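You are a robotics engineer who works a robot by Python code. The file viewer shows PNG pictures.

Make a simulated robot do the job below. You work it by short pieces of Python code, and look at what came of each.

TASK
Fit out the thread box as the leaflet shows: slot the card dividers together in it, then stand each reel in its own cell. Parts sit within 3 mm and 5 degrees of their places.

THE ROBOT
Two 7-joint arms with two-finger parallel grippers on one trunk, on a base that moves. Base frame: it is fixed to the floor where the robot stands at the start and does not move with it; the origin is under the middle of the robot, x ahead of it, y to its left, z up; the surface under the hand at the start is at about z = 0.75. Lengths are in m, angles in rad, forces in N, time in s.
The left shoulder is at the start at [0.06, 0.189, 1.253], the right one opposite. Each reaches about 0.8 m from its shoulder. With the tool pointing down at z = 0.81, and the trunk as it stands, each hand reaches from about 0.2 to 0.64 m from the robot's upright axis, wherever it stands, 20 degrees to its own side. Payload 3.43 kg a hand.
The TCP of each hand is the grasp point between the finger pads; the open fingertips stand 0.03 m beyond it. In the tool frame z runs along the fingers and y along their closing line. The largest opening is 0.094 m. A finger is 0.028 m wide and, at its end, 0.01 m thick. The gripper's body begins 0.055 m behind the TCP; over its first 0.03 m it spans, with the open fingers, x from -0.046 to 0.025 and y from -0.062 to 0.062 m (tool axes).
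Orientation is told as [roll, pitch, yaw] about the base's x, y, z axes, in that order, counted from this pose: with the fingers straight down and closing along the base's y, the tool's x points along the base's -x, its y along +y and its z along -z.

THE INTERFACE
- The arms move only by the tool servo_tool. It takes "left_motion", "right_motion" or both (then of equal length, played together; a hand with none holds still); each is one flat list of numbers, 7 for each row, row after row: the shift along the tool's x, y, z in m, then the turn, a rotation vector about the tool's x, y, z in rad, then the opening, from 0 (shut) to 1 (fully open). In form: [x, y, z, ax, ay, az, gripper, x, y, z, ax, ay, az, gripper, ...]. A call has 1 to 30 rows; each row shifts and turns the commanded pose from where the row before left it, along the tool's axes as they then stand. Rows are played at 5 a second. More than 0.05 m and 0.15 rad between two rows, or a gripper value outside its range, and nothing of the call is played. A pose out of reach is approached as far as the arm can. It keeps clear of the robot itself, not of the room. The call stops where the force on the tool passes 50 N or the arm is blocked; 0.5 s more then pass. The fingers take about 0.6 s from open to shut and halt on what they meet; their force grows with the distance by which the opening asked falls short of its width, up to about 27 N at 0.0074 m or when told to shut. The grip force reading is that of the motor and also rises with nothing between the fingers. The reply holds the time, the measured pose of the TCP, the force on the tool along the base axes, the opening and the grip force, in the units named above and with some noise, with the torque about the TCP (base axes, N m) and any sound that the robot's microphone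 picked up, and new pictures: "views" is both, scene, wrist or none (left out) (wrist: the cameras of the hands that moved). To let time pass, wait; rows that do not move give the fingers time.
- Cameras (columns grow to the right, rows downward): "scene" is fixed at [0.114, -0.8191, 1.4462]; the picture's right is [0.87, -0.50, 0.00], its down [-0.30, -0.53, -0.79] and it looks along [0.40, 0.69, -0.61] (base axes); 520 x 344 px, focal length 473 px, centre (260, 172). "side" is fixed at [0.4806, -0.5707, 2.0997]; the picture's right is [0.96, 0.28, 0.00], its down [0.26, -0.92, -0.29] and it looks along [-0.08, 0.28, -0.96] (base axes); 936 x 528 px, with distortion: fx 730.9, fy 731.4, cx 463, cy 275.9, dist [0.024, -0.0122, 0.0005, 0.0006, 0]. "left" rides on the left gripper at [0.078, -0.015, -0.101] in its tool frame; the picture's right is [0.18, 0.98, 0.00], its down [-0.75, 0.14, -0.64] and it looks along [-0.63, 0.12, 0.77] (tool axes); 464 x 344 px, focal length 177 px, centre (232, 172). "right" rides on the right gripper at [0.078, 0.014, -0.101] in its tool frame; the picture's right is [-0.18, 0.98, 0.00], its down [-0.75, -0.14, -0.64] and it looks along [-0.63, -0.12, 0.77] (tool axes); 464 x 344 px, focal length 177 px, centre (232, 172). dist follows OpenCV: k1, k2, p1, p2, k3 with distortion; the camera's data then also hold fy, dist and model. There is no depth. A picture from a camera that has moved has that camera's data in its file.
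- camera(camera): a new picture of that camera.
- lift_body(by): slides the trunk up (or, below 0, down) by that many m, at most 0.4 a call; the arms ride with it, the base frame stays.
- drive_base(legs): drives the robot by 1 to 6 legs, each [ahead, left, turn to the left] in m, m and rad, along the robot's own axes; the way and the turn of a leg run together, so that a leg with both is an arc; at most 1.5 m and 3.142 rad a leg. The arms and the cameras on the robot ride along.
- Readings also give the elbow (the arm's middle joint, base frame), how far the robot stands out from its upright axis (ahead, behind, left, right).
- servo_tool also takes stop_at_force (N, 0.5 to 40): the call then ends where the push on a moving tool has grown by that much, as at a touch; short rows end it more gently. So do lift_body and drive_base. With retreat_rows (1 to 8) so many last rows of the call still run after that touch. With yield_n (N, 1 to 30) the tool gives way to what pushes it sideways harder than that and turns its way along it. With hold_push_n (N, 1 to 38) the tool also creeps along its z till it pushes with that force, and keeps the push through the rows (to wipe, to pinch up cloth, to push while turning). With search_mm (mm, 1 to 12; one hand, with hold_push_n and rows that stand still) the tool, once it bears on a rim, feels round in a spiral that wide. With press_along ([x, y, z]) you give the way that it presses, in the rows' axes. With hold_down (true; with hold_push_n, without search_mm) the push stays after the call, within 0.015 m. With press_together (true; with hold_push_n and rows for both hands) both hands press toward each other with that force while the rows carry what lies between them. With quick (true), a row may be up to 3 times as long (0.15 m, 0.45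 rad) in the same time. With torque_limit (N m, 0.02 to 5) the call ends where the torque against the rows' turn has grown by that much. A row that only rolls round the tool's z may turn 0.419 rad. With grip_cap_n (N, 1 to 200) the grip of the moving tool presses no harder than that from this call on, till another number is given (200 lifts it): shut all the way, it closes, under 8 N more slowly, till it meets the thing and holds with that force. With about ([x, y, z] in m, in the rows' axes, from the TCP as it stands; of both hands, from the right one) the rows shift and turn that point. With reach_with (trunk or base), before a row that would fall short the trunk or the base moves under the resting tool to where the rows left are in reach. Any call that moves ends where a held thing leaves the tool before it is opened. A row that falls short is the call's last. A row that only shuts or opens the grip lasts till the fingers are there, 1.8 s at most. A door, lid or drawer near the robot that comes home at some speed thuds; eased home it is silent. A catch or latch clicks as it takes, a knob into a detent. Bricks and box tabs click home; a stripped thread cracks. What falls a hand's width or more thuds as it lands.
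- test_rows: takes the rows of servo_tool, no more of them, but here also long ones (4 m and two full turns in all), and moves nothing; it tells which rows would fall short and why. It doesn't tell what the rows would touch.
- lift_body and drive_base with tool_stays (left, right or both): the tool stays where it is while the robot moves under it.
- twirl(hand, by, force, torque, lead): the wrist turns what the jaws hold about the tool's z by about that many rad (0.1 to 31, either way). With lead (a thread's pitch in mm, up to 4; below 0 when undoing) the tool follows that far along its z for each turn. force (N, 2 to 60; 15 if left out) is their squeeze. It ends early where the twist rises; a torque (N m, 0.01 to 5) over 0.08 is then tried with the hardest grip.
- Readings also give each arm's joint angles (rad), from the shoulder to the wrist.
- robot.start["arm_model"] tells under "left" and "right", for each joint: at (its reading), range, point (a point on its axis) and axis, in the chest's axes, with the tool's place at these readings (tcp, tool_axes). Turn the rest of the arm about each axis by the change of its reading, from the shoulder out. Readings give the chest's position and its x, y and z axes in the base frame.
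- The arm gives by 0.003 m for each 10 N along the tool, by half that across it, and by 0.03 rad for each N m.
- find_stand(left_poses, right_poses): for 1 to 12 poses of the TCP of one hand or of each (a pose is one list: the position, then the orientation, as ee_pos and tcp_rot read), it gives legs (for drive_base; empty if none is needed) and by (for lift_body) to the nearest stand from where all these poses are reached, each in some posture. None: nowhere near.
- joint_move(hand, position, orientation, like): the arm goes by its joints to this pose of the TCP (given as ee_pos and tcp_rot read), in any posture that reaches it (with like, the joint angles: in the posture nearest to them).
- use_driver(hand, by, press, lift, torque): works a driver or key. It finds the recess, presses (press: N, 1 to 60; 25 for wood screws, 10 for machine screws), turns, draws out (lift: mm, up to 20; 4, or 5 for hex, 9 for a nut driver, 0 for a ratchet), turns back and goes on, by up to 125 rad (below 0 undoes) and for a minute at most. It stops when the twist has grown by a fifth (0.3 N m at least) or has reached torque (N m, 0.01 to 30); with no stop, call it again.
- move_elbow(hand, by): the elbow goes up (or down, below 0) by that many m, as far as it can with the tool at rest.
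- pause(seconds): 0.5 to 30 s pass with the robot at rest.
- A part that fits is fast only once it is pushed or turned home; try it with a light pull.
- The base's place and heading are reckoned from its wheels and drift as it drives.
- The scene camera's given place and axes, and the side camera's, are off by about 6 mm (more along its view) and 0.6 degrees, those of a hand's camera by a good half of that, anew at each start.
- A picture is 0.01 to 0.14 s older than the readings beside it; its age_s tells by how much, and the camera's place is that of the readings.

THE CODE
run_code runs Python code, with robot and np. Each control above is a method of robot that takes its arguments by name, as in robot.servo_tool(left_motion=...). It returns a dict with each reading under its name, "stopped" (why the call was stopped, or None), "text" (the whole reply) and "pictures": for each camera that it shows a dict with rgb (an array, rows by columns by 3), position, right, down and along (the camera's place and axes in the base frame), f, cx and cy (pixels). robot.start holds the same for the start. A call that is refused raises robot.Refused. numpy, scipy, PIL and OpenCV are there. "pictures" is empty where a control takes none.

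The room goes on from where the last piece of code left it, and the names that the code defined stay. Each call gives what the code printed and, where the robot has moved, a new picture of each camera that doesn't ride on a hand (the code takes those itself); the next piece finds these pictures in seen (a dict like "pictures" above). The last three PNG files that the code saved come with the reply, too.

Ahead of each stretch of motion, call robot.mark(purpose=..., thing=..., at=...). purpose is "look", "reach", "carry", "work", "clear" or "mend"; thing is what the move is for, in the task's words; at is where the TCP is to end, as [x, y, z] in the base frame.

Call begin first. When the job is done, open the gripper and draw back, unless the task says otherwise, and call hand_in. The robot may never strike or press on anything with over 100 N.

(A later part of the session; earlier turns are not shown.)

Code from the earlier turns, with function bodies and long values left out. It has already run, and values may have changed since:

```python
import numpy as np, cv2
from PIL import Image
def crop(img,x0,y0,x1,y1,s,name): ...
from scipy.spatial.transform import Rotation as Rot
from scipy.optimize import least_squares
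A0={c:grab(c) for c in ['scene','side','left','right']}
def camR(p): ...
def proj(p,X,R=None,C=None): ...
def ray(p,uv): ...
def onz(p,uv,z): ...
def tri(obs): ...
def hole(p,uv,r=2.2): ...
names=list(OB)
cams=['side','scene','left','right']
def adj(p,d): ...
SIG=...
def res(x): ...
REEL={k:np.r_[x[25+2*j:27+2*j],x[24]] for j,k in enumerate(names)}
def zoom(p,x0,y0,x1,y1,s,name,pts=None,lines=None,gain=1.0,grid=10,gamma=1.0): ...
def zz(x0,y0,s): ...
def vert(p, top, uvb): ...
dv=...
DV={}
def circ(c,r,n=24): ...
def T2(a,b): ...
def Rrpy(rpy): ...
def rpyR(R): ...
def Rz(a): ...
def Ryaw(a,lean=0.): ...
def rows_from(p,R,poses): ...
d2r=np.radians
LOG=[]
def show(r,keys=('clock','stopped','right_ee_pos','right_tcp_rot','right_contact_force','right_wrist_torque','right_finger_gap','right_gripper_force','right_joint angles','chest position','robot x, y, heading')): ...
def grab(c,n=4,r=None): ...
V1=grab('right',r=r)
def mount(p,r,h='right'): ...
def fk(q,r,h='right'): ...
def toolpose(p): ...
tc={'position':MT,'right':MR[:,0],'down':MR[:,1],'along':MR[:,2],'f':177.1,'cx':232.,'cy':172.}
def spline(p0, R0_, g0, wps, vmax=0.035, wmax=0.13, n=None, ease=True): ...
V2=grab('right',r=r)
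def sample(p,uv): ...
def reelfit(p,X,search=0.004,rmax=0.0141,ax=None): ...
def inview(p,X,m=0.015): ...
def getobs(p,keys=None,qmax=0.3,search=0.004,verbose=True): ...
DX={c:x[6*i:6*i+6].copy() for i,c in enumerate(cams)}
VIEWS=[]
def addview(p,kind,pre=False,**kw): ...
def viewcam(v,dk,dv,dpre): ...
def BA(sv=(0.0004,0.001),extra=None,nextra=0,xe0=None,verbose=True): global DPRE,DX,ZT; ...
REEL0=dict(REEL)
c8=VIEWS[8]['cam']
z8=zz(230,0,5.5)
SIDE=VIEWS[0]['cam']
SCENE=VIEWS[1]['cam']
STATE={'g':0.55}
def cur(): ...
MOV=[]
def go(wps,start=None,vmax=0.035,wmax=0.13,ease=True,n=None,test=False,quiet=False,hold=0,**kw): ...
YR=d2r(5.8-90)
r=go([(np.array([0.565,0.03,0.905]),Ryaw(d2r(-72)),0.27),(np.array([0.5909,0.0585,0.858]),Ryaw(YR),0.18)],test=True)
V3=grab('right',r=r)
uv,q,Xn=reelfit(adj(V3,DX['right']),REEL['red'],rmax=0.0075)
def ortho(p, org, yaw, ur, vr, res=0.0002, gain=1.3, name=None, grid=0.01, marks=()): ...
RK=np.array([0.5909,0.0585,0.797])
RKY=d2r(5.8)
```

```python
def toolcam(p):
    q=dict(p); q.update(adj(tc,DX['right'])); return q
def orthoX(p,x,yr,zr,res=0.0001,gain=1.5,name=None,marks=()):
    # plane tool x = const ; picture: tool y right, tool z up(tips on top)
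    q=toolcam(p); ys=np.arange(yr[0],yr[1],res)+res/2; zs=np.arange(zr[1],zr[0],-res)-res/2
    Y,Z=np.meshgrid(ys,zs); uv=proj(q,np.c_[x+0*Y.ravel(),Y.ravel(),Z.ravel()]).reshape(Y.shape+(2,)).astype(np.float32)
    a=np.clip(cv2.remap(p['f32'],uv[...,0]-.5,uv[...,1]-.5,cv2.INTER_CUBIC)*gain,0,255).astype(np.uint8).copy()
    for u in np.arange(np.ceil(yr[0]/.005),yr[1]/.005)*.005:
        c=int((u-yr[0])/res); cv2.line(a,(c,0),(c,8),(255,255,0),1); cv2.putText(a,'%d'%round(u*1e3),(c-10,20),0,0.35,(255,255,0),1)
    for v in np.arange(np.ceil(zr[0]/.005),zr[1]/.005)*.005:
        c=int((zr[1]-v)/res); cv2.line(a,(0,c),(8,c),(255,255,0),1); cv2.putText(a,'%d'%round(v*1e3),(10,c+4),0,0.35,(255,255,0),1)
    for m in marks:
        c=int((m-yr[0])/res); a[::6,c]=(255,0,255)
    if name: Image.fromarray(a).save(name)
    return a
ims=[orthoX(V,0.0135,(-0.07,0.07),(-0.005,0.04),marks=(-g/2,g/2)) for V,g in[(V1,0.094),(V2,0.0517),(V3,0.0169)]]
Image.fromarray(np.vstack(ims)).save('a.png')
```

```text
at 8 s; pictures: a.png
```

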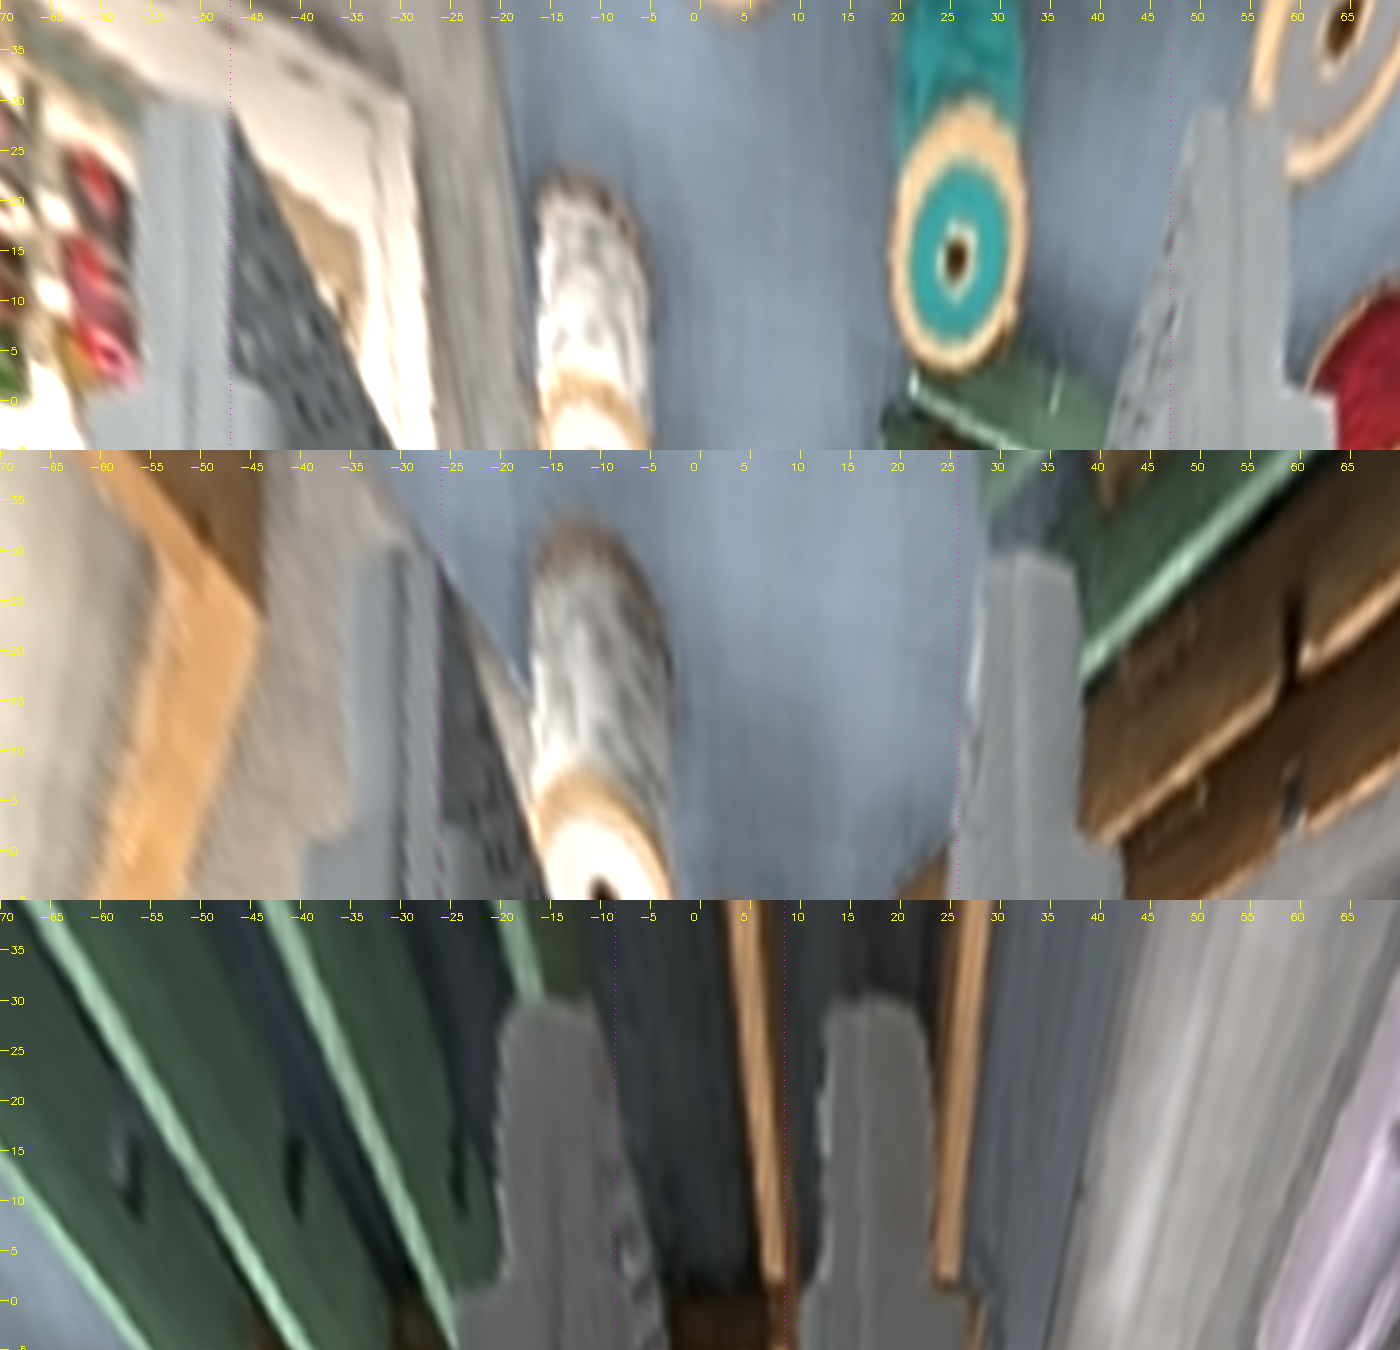

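```python
print(V3['age_s'])
r=robot.pause(seconds=0.5); LOG.append(r); show(r)
V3b=grab('right',r=r); print(V3b['age_s'],toolpose(V3)[0].round(4),rpyR(toolpose(V3)[1]).round(4),toolpose(V3b)[0].round(4),rpyR(toolpose(V3b)[1]).round(4))
ims=[orthoX(V,0.0135,(-0.07,0.07),(-0.005,0.04),marks=(-g/2,g/2)) for V,g in[(V3,0.0169),(V3b,0.0169)]]
Image.fromarray(np.vstack(ims)).save('a.png')
for k in ['grey','white1','green','red']:
    print(k,[reelfit(adj(V,DX['right']),REEL[k],rmax=0.0075 if k=='red' else 0.0141)[0].round(2) for V in (V3,V3b)])
```

```text
0.113
  clock 8.0
  stopped None
  right_ee_pos [0.5906, 0.0589, 0.8571]
  right_tcp_rot [0.003, 0.0, -1.473]
  right_contact_force [-0.3, -0.7, -0.2]
  right_wrist_torque [-0.01, -0.02, -0.02]
  right_finger_gap 0.0164
  right_gripper_force 0.1
  right_joint angles [0.031, 1.234, 0.405, 0.864, -0.003, 0.635, 1.897]
  chest position [0.0022, 0.0006, 1.2512]
  robot x, y, heading [0.001, -0.0047, 0.455]
0.122 [0.5898 0.0595 0.8572] [ 1.3000e-03 -3.0000e-03 -1.4745e+00] [0.5899 0.0594 0.8573] [ 0.0021 -0.0027 -1.4738]
grey [array([ 55.5 , 182.28]), array([ 55.23, 182.75])]
white1 [array([ 18.31, 214.9 ]), array([ 17.96, 215.44])]
green [array([ 83.8 , 225.48]), array([ 83.69, 225.89])]
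red [array([15.63, 84.93]), array([14.78, 85.23])]
at 8 s; pictures: scene, side, a.png
```

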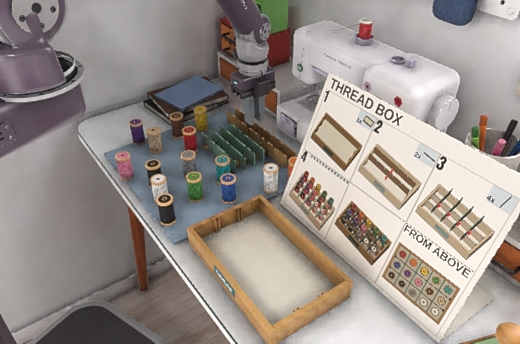

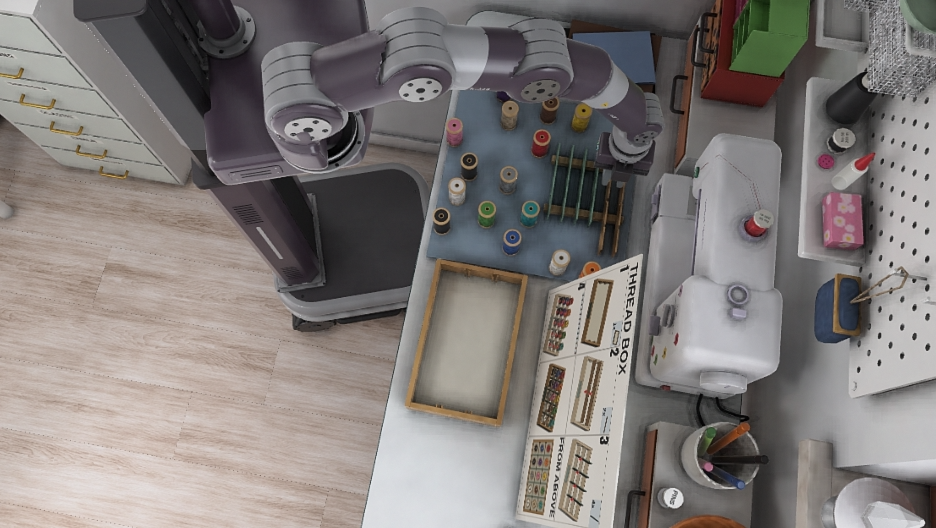

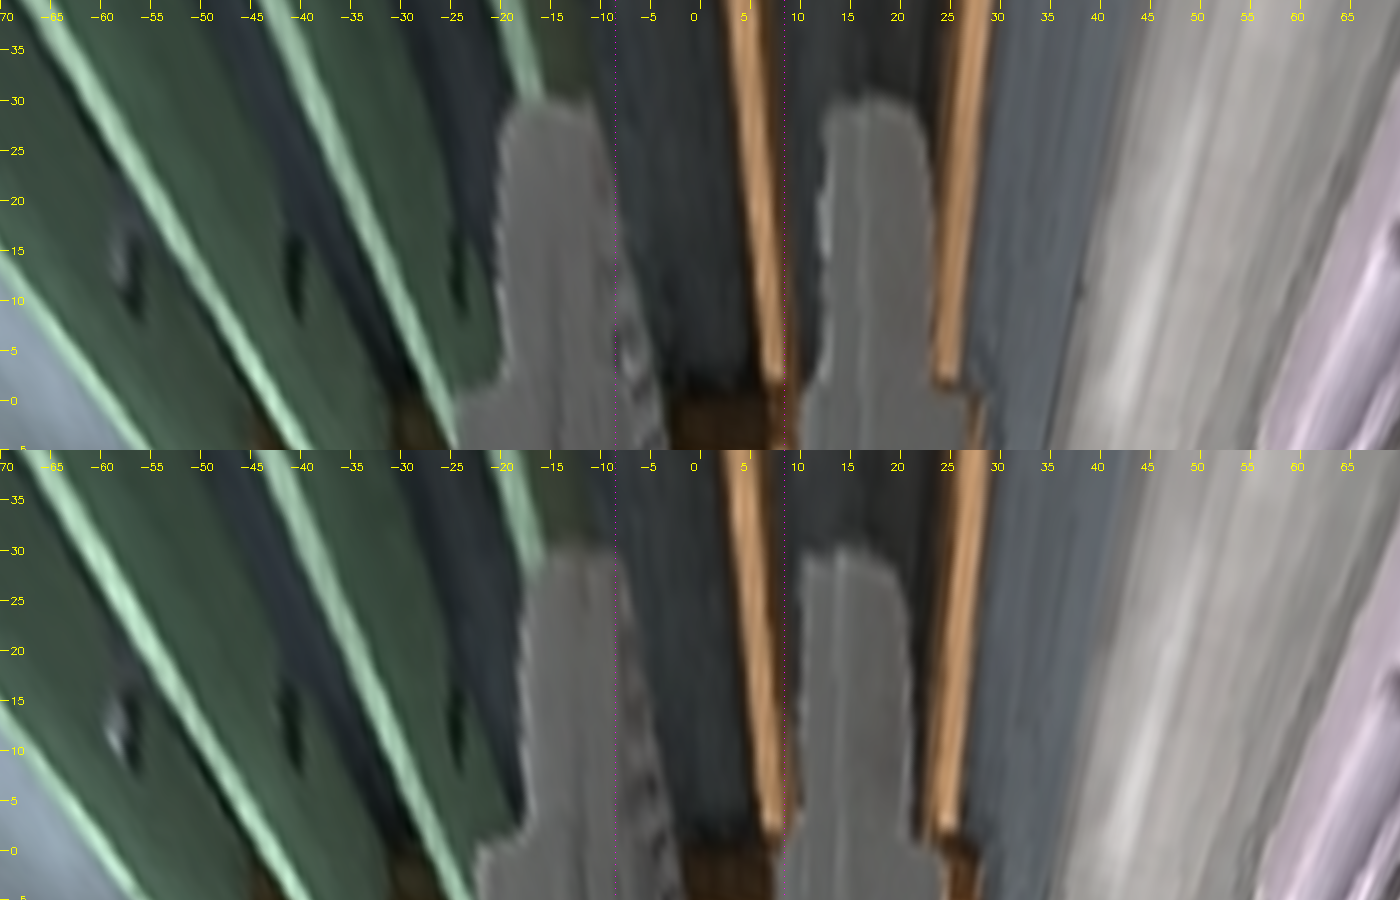

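```python
UVF=proj(adj(tc,DX['right']),np.array([0.0135,0.0013,0.02]))
def FY():
    q=adj(tc,DX['right']); d=ray(q,UVF); return (q['position']+d*(0.0135-q['position'][0])/d[0])[1]
VIEWS.pop(9)
v=addview(V3b,'right',keys=['grey','white1','green','black2']); v['obs']['red']=reelfit(adj(V3b,DX['right']),REEL['red'],rmax=0.0075)[0]
VIEWS[8]['loose']=3; VIEWS[7]['loose']=2; VIEWS[6]['loose']=2
def BA(sv=(0.0002,0.0006),extra=None,xe0=None,verbose=True,fing=True):
    global DX
    hv=[i for i,v in enumerate(VIEWS) if v['kind'] in('left','right')]
    n0=24;n1=n0+4;n2=n1+2*len(names);n3=n2+6*len(hv)
    W=np.array([np.repeat(sv,3)*VIEWS[i].get('loose',1) for i in hv])
    def un(x):
        dk={c:x[6*i:6*i+6] for i,c in enumerate(cams)}
        cs=[viewcam(v,dk[v['kind']],x[n2+6*hv.index(i):n2+6*hv.index(i)+6] if i in hv else None,x[25:28]) for i,v in enumerate(VIEWS)]
        Pn={k:np.r_[x[n1+2*j:n1+2*j+2],x[24]] for j,k in enumerate(names)}
        return dk,cs,Pn
    def rs(x):
        dk,cs,Pn=un(x); r=[]
        for v,c in zip(VIEWS,cs):
            if v['obs']:
                sg=0.1 if v['kind']!='left' else 0.3
                r.append(((proj(c,np.array([Pn[k] for k in v['obs']]))-np.array(list(v['obs'].values())))/sg).ravel())
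        for c in cams: r.append(dk[c]/(SIG[c]*(2 if c=='left' else 1)))
        r.append(x[25:28]/[.003,.003,.01])
        r.append((x[n2:n3].reshape(-1,6)/W).ravel())
        if fing:
            q=adj(tc,dk['right']); d=ray(q,UVF); y=(q['position']+d*(0.0135-q['position'][0])/d[0])[1]
            cs4=np.array([onz(q,uv,0.03) for uv in[(170,138.2),(181.8,163.3),(289.2,117.8),(288,147)]])
            r.append([y/0.0005,cs4[:,0].mean()/0.001])
        if extra: r.append(extra(x[n3:],dk,cs))
        return np.concatenate(r)
    x0=np.r_[np.concatenate([DX[c] for c in cams]),REEL0['red'][2],0,0,0,np.concatenate([REEL0[k][:2] for k in names]),np.zeros(6*len(hv)),xe0 if extra else []]
    s=least_squares(rs,x0,x_scale=0.001,loss='soft_l1',f_scale=2)
    dk,cs,Pn=un(s.x); cov=np.linalg.inv(s.jac.T@s.jac); sd_=np.sqrt(np.diag(cov))
    DX={c:dk[c].copy() for c in cams}
    for v,c in zip(VIEWS,cs): v['cam']=c
    REEL0.update(Pn)
    if verbose:
        print('cost',round(s.cost,1),'z',s.x[24].round(4),'+-',(sd_[24]*1e3).round(1),'pre',(s.x[25:28]*1e3).round(1),'FY',round(FY()*1e3,2))
        for i,c in enumerate(cams): print(c,(dk[c][:3]*1e3).round(1),np.degrees(dk[c][3:]).round(2),'+-',(sd_[6*i:6*i+3]*1e3).round(1),np.degrees(sd_[6*i+3:6*i+6]).round(2))
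        for i,(v,c) in enumerate(zip(VIEWS,cs)):
            e=np.array([proj(c,Pn[k])-uv for k,uv in v['obs'].items()]) if v['obs'] else np.zeros(1)
            print(i,v['kind'],len(v['obs']),'rms',np.sqrt((e**2).mean()).round(2),(s.x[n2+6*hv.index(i):n2+6*hv.index(i)+6]*1e3).round(1) if i in hv else '')
    return s.x[n3:],sd_[n3:]
print('MT est',np.mean([mount(p,p['r'])[0] for p in (V1,V2,V3,V3b)]+[mount(A0['right'],robot.start)[0]],0).round(4))
BA();REEL.update(REEL0)
def prof(p,org,yaw,ur,vr,res=0.0001,along='v'):
    us=np.arange(ur[0],ur[1],res if along=='v' else 0.0005); vs=np.arange(vr[0],vr[1],0.0005 if along=='v' else res)
    U,Vv=np.meshgrid(us,vs); X=np.array(org)+np.c_[U.ravel(),Vv.ravel(),0*U.ravel()]@Rz(yaw).T
    a=sample(p,proj(p,X)).reshape(U.shape+(3,))
    return (us,a.mean(0)) if along=='v' else (vs,a.mean(1))
def ridge(s,a,sign=1):
    g=sign*a.mean(1); i=np.argmax(g); out=[]
    for side in (-1,1):
        seg=g[i::side][:45]; lo=seg.min(); th=(g[i]+lo)/2
        j=np.argmax(seg<th); f=(seg[j-1]-th)/(seg[j-1]-seg[j]); out.append(s[i]+side*(j-1+f)*(s[1]-s[0]))
    return np.mean(out),out[1]-out[0]
for z in (0.797,0.794):
  for i in (8,9):
    print(z,i,[[round(ridge(*prof(VIEWS[i]['cam'],np.r_[RK[:2],z],RKY,(u0-0.009,u0+0.009),vr))[0]*1e3,1) for u0 in (-0.106,-0.079,-0.052,-0.0255,0.001,0.028)] for vr in[(0.0,0.02),(0.04,0.055)]])
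```

```text
right
   grey 0.03 [-0.4 -0.4] ;   white1 0.02 [-0.8 -0.8] ;   green 0.11 [-0.2 -0.6] ;   black2 0.16 [-0.3 -0.4] ;
MT est [ 0.0776  0.0148 -0.101 ]
cost 25.9 z 0.8197 +- 1.6 pre [0.6 0.3 1. ] FY 0.55
side [-1.2  2.7 -3.9] [ 0.01 -0.07  0.01] +- [3.1 2.6 4.6] [0.11 0.12 0.13]
scene [0.  1.1 5.2] [-0.45 -0.5   0.12] +- [2.1 1.5 3.5] [0.05 0.12 0.09]
left [ 0.6  2.7 12.8] [ 0.15  0.08 -0.37] +- [1.7 2.2 2.2] [0.3  0.17 0.15]
right [1.1 0.3 1.3] [-0.45  0.31 -0.22] +- [0.5 1.  1.8] [0.07 0.1  0.11]
0 side 14 rms 0.04 
1 scene 8 rms 0.07 
2 side 11 rms 0.03 
3 scene 14 rms 0.07 
4 left 9 rms 0.09 [ 0.   0.  -0.   0.1 -0.   0. ]
5 right 6 rms 0.05 [-0. -0.  0.  0. -0.  0.]
6 left 7 rms 0.08 [-0.  -0.1  0.1 -0.5 -0.   0. ]
7 right 12 rms 0.04 [-0.1  0.3 -0.  -0.5 -0.1  0. ]
8 right 5 rms 0.04 [ 0.1  0.1 -0.5  0.4 -0.6 -1.6]
9 right 5 rms 0.05 [ 0.  -0.   0.  -0.1 -0.   0.2]
code22:57: RuntimeWarning: invalid value encountered in scalar divide
  j=np.argmax(seg<th); f=(seg[j-1]-th)/(seg[j-1]-seg[j]); out.append(s[i]+side*(j-1+f)*(s[1]-s[0]))
0.797 8 [[np.float64(-107.3), np.float64(-80.4), np.float64(-53.5), np.float64(-26.6), np.float64(0.2), np.float64(nan)], [np.float64(-107.4), np.float64(-80.6), np.float64(-53.7), np.float64(-26.8), np.float64(0.1), np.float64(32.9)]]
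0.797 9 [[np.float64(-105.9), np.float64(-79.5), np.float64(-52.8), np.float64(-26.0), np.float64(0.8), np.float64(27.5)], [np.float64(-106.1), np.float64(-79.5), np.float64(-52.8), np.float64(-26.1), np.float64(0.7), np.float64(27.5)]]
0.794 8 [[np.float64(-106.6), np.float64(-79.4), np.float64(-52.2), np.float64(-25.0), np.float64(2.1), np.float64(nan)], [np.float64(-106.7), np.float64(-79.6), np.float64(-52.4), np.float64(-25.2), np.float64(2.0), np.float64(34.9)]]
0.794 9 [[np.float64(-108.2), np.float64(-81.3), np.float64(-54.0), np.float64(-26.8), np.float64(0.5), np.float64(27.7)], [np.float64(-108.4), np.float64(-81.3), np.float64(-54.1), np.float64(-26.9), np.float64(0.5), np.float64(27.7)]]
at 8 s; pictures: none, as the robot has not moved
```

```python
ZD=0.796
def rackpt(u,v,z): return np.r_[(RK+Rz(RKY)@np.array([u,v,0]))[:2],z]
def settle(n=4):
    r=robot.pause(seconds=0.5); LOG.append(r); return grab('right',n=n,r=r)
def seq(segs,start=None,test=False,**kw):
    # segs: list of ('m',wps,opts) or ('g',value) or ('h',n); one flowing call
    p0,R0_=cur() if start is None else start
    poses=[]; p,R,g=p0,R0_,STATE['g']
    for s_ in segs:
        if s_[0]=='m':
            ps=spline(p,R,g,s_[1],**(s_[2] if len(s_)>2 else {})); poses+=ps; p,R,g=ps[-1]
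        elif s_[0]=='g': g=s_[1]; poses.append((p,R,g))
        elif s_[0]=='h': poses+=[(p,R,g)]*s_[1]
    rows=rows_from(p0,R0_,poses)
    rows=[0.0 if abs(v)<1e-9 else v for v in rows]
    if test:
        tr=robot.test_rows(right_motion=rows)
        if 'every row is in reach' not in tr['text']: raise Exception(tr['text'])
    r=robot.servo_tool(right_motion=rows,**kw); LOG.append(r); STATE['g']=g
    t,Rn=cur(); MOV.append(((p,R,g),t,Rn,r))
    e=Rot.from_matrix(Rn@R.T).as_rotvec()
    print(f"n={len(poses)} t={r['clock']} at",t.round(4),'err',((t-p)*1e3).round(1),'rot err',(e*1e3).round(1),'F',r['right_contact_force'],'T',r['right_wrist_torque'],'gap',r['right_finger_gap'],'grip',r['right_gripper_force'],'stop',r['stopped'],[l for l in r['text'].split('\n') if 'sound' in l.lower() or 'hear' in l.lower()])
    return r
Rg=Ryaw(YR); G=rackpt(0.0007,0.0008,ZD+0.010)-Rg@np.array([0,FY(),0])
robot.mark(purpose='reach',thing='long card divider',at=G.round(4).tolist())
r=seq([('m',[(G+[0,0,0.028],Rg,0.17),(G,Rg,0.15)],dict(vmax=0.018)),('h',1),('g',0.0)],test=True)
V4=settle(); show(LOG[-1]); print(toolpose(V4)[0].round(4),rpyR(toolpose(V4)[1]).round(4))
zoom(V4,120,0,340,220,4,'a.png',gain=1.4,grid=20)
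```

```text
n=6 t=9.8 at [0.5928 0.0599 0.8052] err [ 1.8  0.6 -0.8] rot err [6.4 2.2 2.1] F [-0.2, 0.3, -0.3] T [0.01, 0.03, -0.03] gap 0.0024 grip 26.8 stop None []
  clock 10.3
  stopped None
  right_ee_pos [0.5915, 0.06, 0.8061]
  right_tcp_rot [-0.003, 0.006, -1.467]
  right_contact_force [-1.1, -0.2, 0.0]
  right_wrist_torque [-0.02, 0.02, 0.01]
  right_finger_gap 0.0024
  right_gripper_force 27.0
  right_joint angles [0.035, 1.445, 0.333, 0.712, 0.01, 0.651, 1.874]
  chest position [0.0023, 0.0013, 1.2533]
  robot x, y, heading [0.001, -0.0047, 0.455]
[0.5928 0.06   0.8052] [-0.0016  0.0067 -1.4674]
at 10 s; pictures: scene, side, a.png
```

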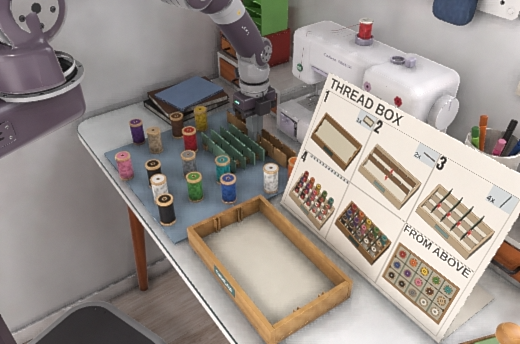

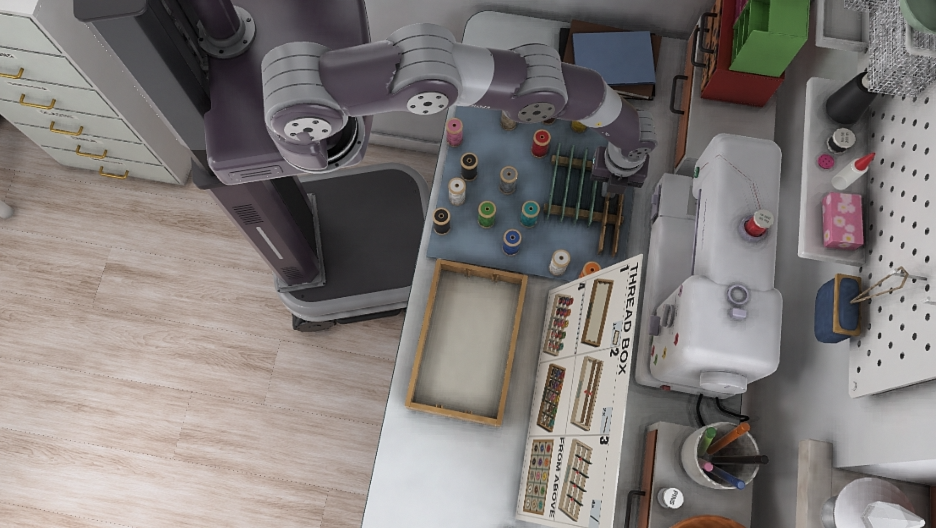

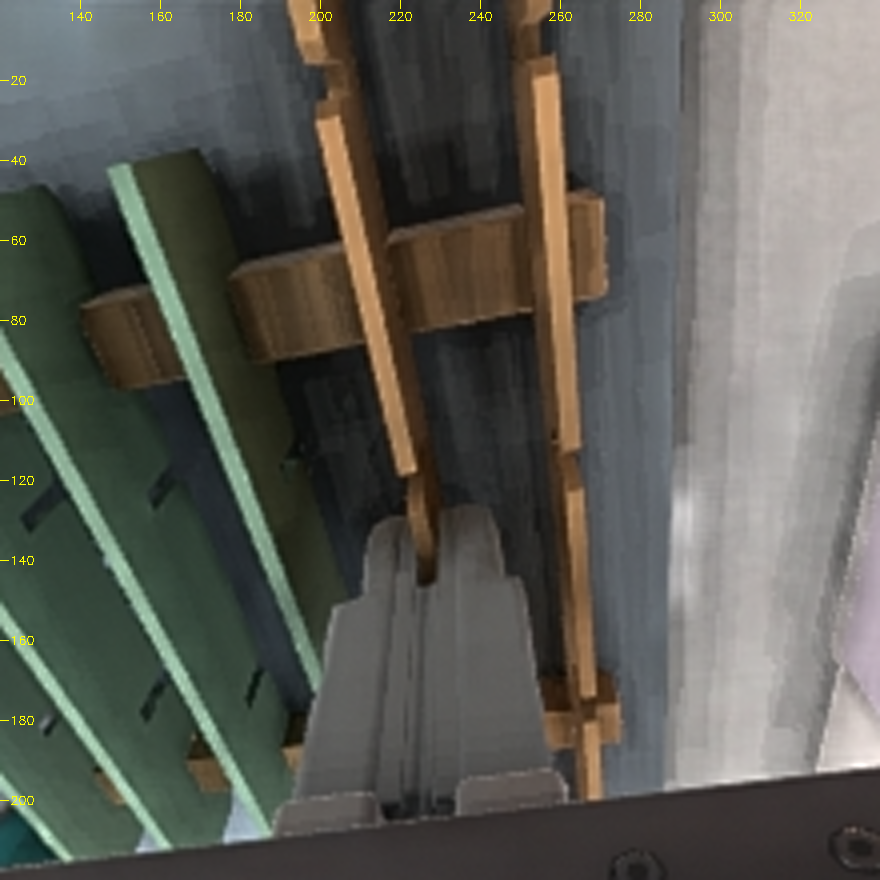

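```python
def wood(a): return (a[...,0]-a[...,2])/(a.sum(-1)+30)*3
def boxedges(b,C):
    cx,cy,yaw,W,L,tw,zt,zf,zb=b; Rb=Rz(yaw); c=Rb.T@(C-np.array([cx,cy,0])); E=[]
    for ax,half,oh in((0,W/2,L/2),(1,L/2,W/2)):
        for sg in(-1,1):
            E.append((ax,sg,'in','t' if sg*c[ax]>half else 'f')); E.append((ax,sg,'out','t' if sg*c[ax]<half+tw else 'b'))
    return E
def edgept(b,e,s):
    cx,cy,yaw,W,L,tw,zt,zf,zb=b; ax,sg,io,lv=e
    half=(W/2,L/2)[ax]+(tw if io=='out' else 0); oh=(L/2,W/2)[ax]
    Pn=np.zeros((len(s),3)); Pn[:,ax]=sg*half; Pn[:,1-ax]=s*oh; Pn[:,2]={'t':zt,'f':zf,'b':zb}[lv]
    return Pn@Rz(yaw).T+np.array([cx,cy,0])
def boxobs(p,b,rng=2.5,mask=None,levels='tfb'):
    O=[];H,W_=p['rgb'].shape[:2]
    for e in boxedges(b,p['position']):
        if e[3] not in levels: continue
        s=np.linspace(-0.88,0.88,60 if e[0]==0 else 36)
        if e[0]==1 and e[2]=='in': s=s[np.abs(np.abs(s)-0.34)>0.17]
        X=edgept(b,e,s); X2=edgept(b,e,s+0.01)
        inw=np.zeros(3); inw[e[0]]=e[1]*(1 if e[2]=='in' else -1)*0.001; inw=Rz(b[2])@inw
        ok=(X-p['position'])@p['along']>0.03
        uv=proj(p,X); tn=proj(p,X2)-uv; tn/=np.linalg.norm(tn,axis=1)[:,None]; nn=np.c_[-tn[:,1],tn[:,0]]
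        nn*=np.sign(((proj(p,X+inw)-uv)*nn).sum(1))[:,None]
        ds=np.arange(-rng-2,rng+2.01,0.1)
        for i in range(len(s)):
            if not ok[i] or not(5<uv[i,0]<W_-5 and 5<uv[i,1]<H-5): continue
            a=np.mean([sample(p,uv[i]+k*tn[i]+ds[:,None]*nn[i]) for k in(-1,0,1)],0)
            w=wood(a); lo=w[:8].mean(); j=np.argmax(np.gradient(w)[15:-15])+15; hi=w[j+10:j+18].mean(); lo=w[max(j-18,0):j-10].mean()
            if hi<0.42 or lo>0.3 or hi-lo<0.25: continue
            c1=a[j+10:j+16].mean(0); c0=a[max(j-16,0):j-10].mean(0); f=(a-c0)@(c1-c0)/((c1-c0)@(c1-c0))
            seg=np.clip(f[j-12:j+13],0,1); d=ds[j+12]+0.05-seg.sum()*0.1
            O.append((e,s[i],uv[i]+d*nn[i],nn[i]))
    return O
def boxres(b,p,O):
    r=np.zeros(len(O))
    for e in set(o[0] for o in O):
        idx=[i for i,o in enumerate(O) if o[0]==e]
        s=np.array([O[i][1] for i in idx]); uv=proj(p,edgept(b,e,s)); tn=proj(p,edgept(b,e,s+0.01))-uv; tn/=np.linalg.norm(tn,axis=1)[:,None]
        nn=np.c_[-tn[:,1],tn[:,0]]; n0=np.array([O[i][3] for i in idx]); nn*=np.sign((nn*n0).sum(1))[:,None]
        r[idx]=((np.array([O[i][2] for i in idx])-uv)*nn).sum(1)
    return r
BOX=np.array([0.410,-0.3045,d2r(4.9),0.155,0.261,0.009,0.797,0.762,0.754])
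bv=[2,3,5,7,8]
for it in range(3):
    OO=[boxobs(VIEWS[i]['cam'],BOX,rng=2.5 if it<2 else 1.2) for i in bv]
    s=least_squares(lambda b:np.concatenate([boxres(b,VIEWS[i]['cam'],O) for i,O in zip(bv,OO)])/0.2,BOX,loss='cauchy',x_scale=0.001); BOX=s.x
print(BOX.round(4),np.degrees(BOX[2]))
for i,O in zip(bv,OO):
    rr=boxres(BOX,VIEWS[i]['cam'],O)
    print(i,[(e,sum(o[0]==e for o in O),round(float(np.median(rr[[o[0]==e for o in O]])),2)) for e in sorted(set(o[0] for o in O))])
def toolortho(p,z,xr,yr,**kw):
    q=toolcam(p)
    # view from behind the tool: u = tool y, v = tool x
    F=np.array([[0,1,0],[1,0,0],[0,0,-1.]]); q=dict(q); q['position']=F@q['position']
    for k in('right','down','along'): q[k]=F@q[k]
    return q,ortho(q,[0,0,-z],0,yr,xr,**kw)
q,a=toolortho(V4,0.0093,(0.0,0.095),(-0.02,0.04),res=0.0001,name='a.png',grid=0.005)
W7=ortho(VIEWS[7]['cam'],np.r_[BOX[:2],BOX[6]],BOX[2],(-0.1,0.1),(-0.15,0.15),res=0.0003,name='b.png',gain=1.1)
W8=ortho(VIEWS[8]['cam'],np.r_[BOX[:2],BOX[6]],BOX[2],(-0.1,0.1),(-0.15,0.15),res=0.0003,gain=1.3)
W2=ortho(VIEWS[2]['cam'],np.r_[BOX[:2],BOX[6]],BOX[2],(-0.1,0.1),(-0.15,0.15),res=0.0003,gain=1.3)
Image.fromarray(np.hstack([W8,W2])).save('c.png')
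```

```text
[ 0.4106 -0.3051  0.0834  0.1557  0.2617  0.0091  0.7968  0.7605  0.7543] 4.776007193118056
2 [((0, -1, 'in', 'f'), 33, 0.96), ((0, -1, 'out', 't'), 60, -0.12), ((0, 1, 'in', 'f'), 59, 0.11), ((0, 1, 'out', 't'), 57, -0.06), ((1, -1, 'in', 't'), 21, -0.02), ((1, -1, 'out', 'b'), 4, 2.12), ((1, 1, 'in', 'f'), 21, -0.4), ((1, 1, 'out', 't'), 35, -0.11)]
3 [((0, -1, 'in', 't'), 54, -0.09), ((0, -1, 'out', 'b'), 46, 0.05), ((0, 1, 'in', 'f'), 57, 0.03), ((0, 1, 'out', 't'), 60, -0.04), ((1, -1, 'in', 't'), 18, -0.11), ((1, -1, 'out', 'b'), 33, -0.08), ((1, 1, 'in', 'f'), 19, 0.16), ((1, 1, 'out', 't'), 36, -0.1)]
5 [((0, -1, 'in', 't'), 38, 0.14), ((0, -1, 'out', 'b'), 40, -0.11), ((0, 1, 'in', 'f'), 60, 0.03), ((0, 1, 'out', 't'), 42, -0.36), ((1, -1, 'in', 'f'), 6, -0.98), ((1, -1, 'out', 't'), 11, 0.2), ((1, 1, 'in', 'f'), 10, -0.24), ((1, 1, 'out', 't'), 14, -0.53)]
7 [((0, 1, 'in', 'f'), 60, -0.19), ((0, 1, 'out', 't'), 35, 0.15), ((1, -1, 'in', 'f'), 14, 0.07), ((1, -1, 'out', 't'), 9, 0.37), ((1, 1, 'in', 't'), 16, 0.2), ((1, 1, 'out', 'b'), 18, 1.58)]
8 [((0, -1, 'in', 'f'), 56, -0.11), ((0, -1, 'out', 't'), 60, 0.04), ((0, 1, 'in', 'f'), 1, 0.21), ((0, 1, 'out', 't'), 57, 0.1), ((1, -1, 'in', 'f'), 22, 0.64), ((1, -1, 'out', 't'), 32, -0.11), ((1, 1, 'in', 't'), 20, -0.08), ((1, 1, 'out', 'b'), 27, 0.14)]
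at 10 s; pictures: a.png, b.png, c.png
```

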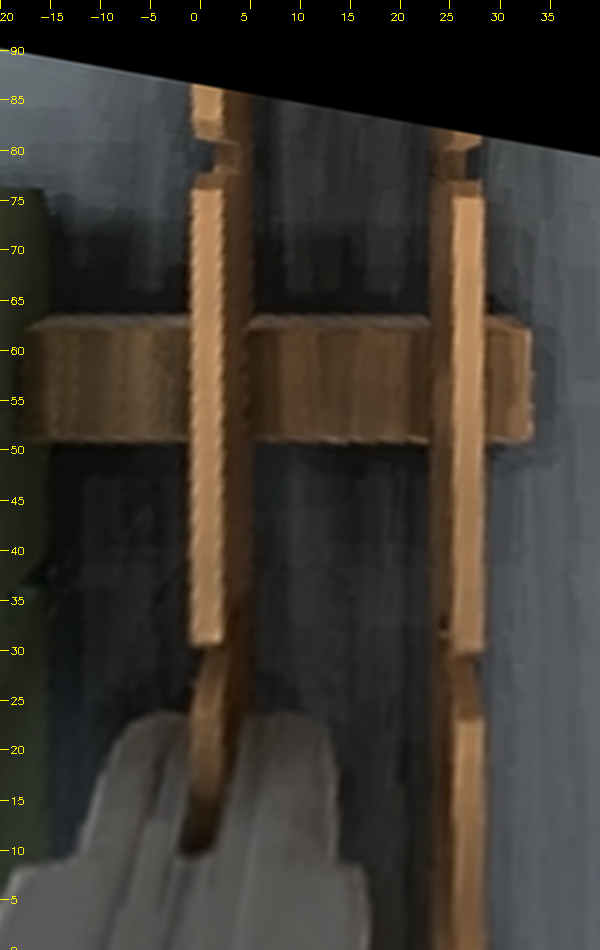

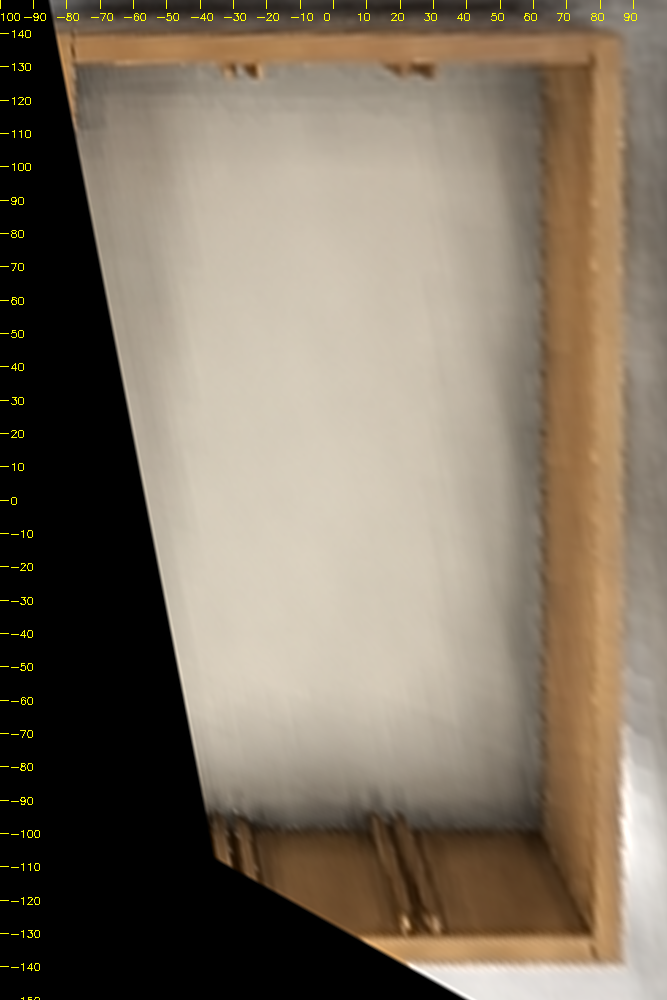

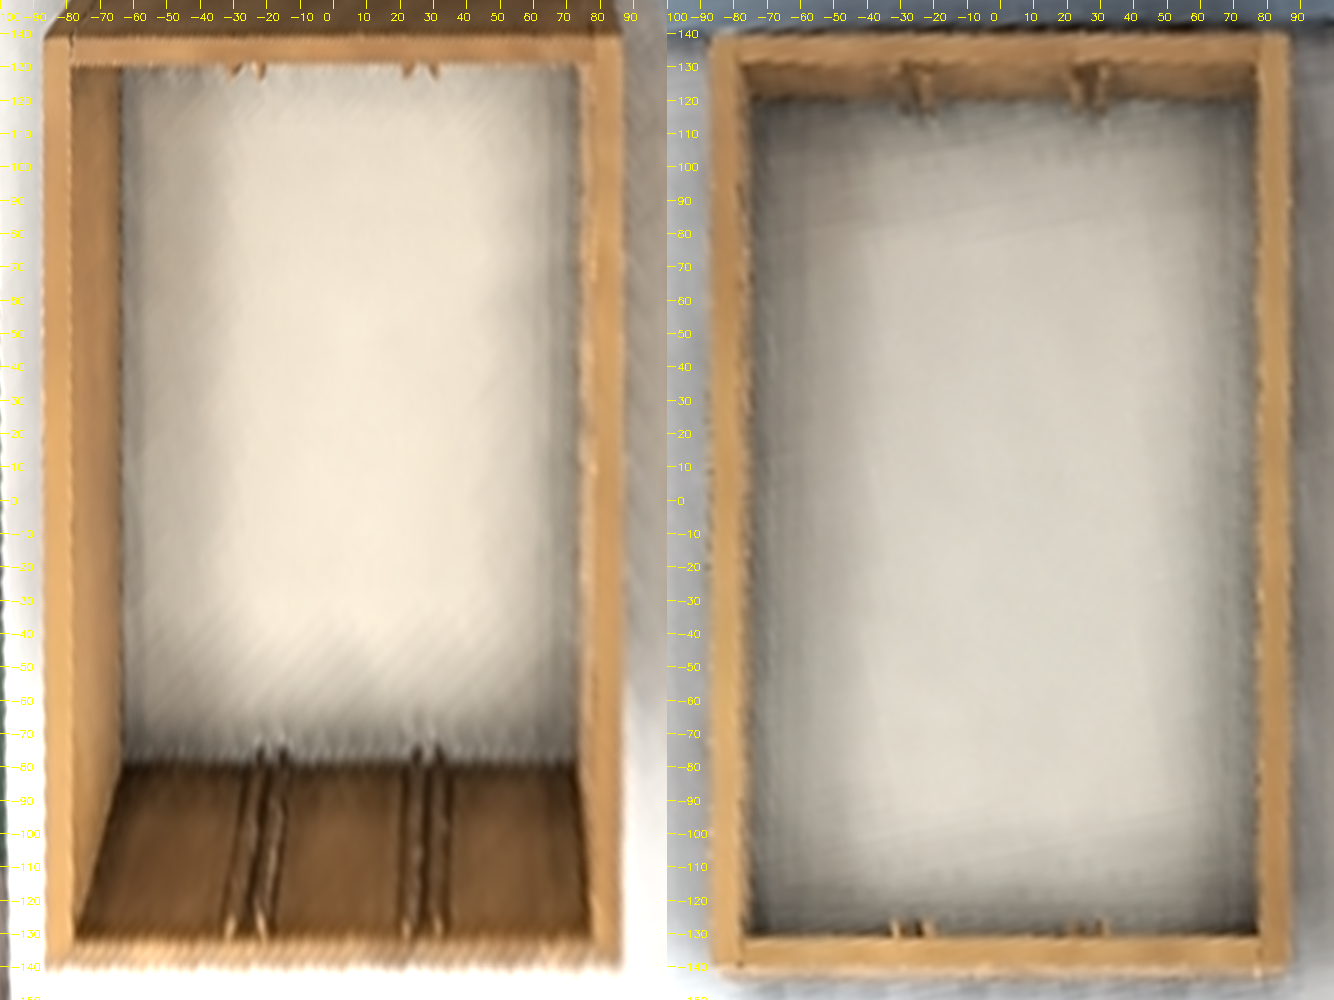

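```python
def boxpt(u,v,z): return np.r_[(np.r_[BOX[:2],0]+Rz(BOX[2])@np.array([u,v,0]))[:2],z]
t4,R4=toolpose(V4)
qq,_=toolortho(V4,0.0093,(0.0,0.01),(0,0.01))
for xr in [(0.032,0.045),(0.045,0.06),(0.06,0.075)]:
    print(xr,np.round(ridge(*prof(qq,[0,0,-0.0093],0,(-0.005,0.006),xr)),5))
# divider's frame in the tool: level when gripped
tilt=Rot.from_matrix(Ryaw(rpyR(R4)[2]).T@R4).as_rotvec(); print('tool tilt in its own axes',tilt.round(4))
LEAN=tilt[1]
Rp=Ryaw(BOX[2]-np.pi/2,LEAN)
robot.mark(purpose='carry',thing='long card divider',at=boxpt(0.02625,0,0.806).round(4).tolist())
r=seq([('m',[(t4+[0,0,0.025],R4,0),(t4+[-0.002,0,0.055],R4,0),(np.array([0.555,0.052,0.888]),R4,0),(np.array([0.47,-0.02,0.893]),Rp,0),(boxpt(0.02625,0.15,0.888),Rp,0),(boxpt(0.02625,0.052,0.872),Rp,0)],dict(vmax=0.032))],test=True)
V5=settle()
c5=adj(V5,DX['right'])
zoom(c5,0,0,464,260,2.5,'a.png',grid=20,gain=1.1)
ortho(c5,np.r_[BOX[:2],BOX[6]],BOX[2],(-0.1,0.1),(-0.15,0.16),res=0.0003,name='b.png',gain=1.2,marks=[(-BOX[3]/2,-BOX[4]/2,-BOX[3]/2,BOX[4]/2),(BOX[3]/2,-BOX[4]/2,BOX[3]/2,BOX[4]/2),(-BOX[3]/2,BOX[4]/2,BOX[3]/2,BOX[4]/2),(-BOX[3]/2,-BOX[4]/2,BOX[3]/2,-BOX[4]/2)])
q,a=toolortho(V5,0.0093,(0.0,0.095),(-0.02,0.04),res=0.0001,name='c.png',grid=0.005,gain=1.1)
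```

```text
(0.032, 0.045) [0.00066 0.00313]
(0.045, 0.06) [0.00068 0.00306]
(0.06, 0.075) [0.0007  0.00304]
tool tilt in its own axes [ 0.0016  0.0067 -0.    ]
n=16 t=14.1 at [ 0.4321 -0.2518  0.8724] err [-0.3 -0.7  0.4] rot err [-0.7  3.4 -2.2] F [0.0, 0.0, -0.6] T [-0.03, -0.02, 0.0] gap 0.0024 grip 26.8 stop None []
at 15 s; pictures: scene, side, a.png, b.png, c.png
```

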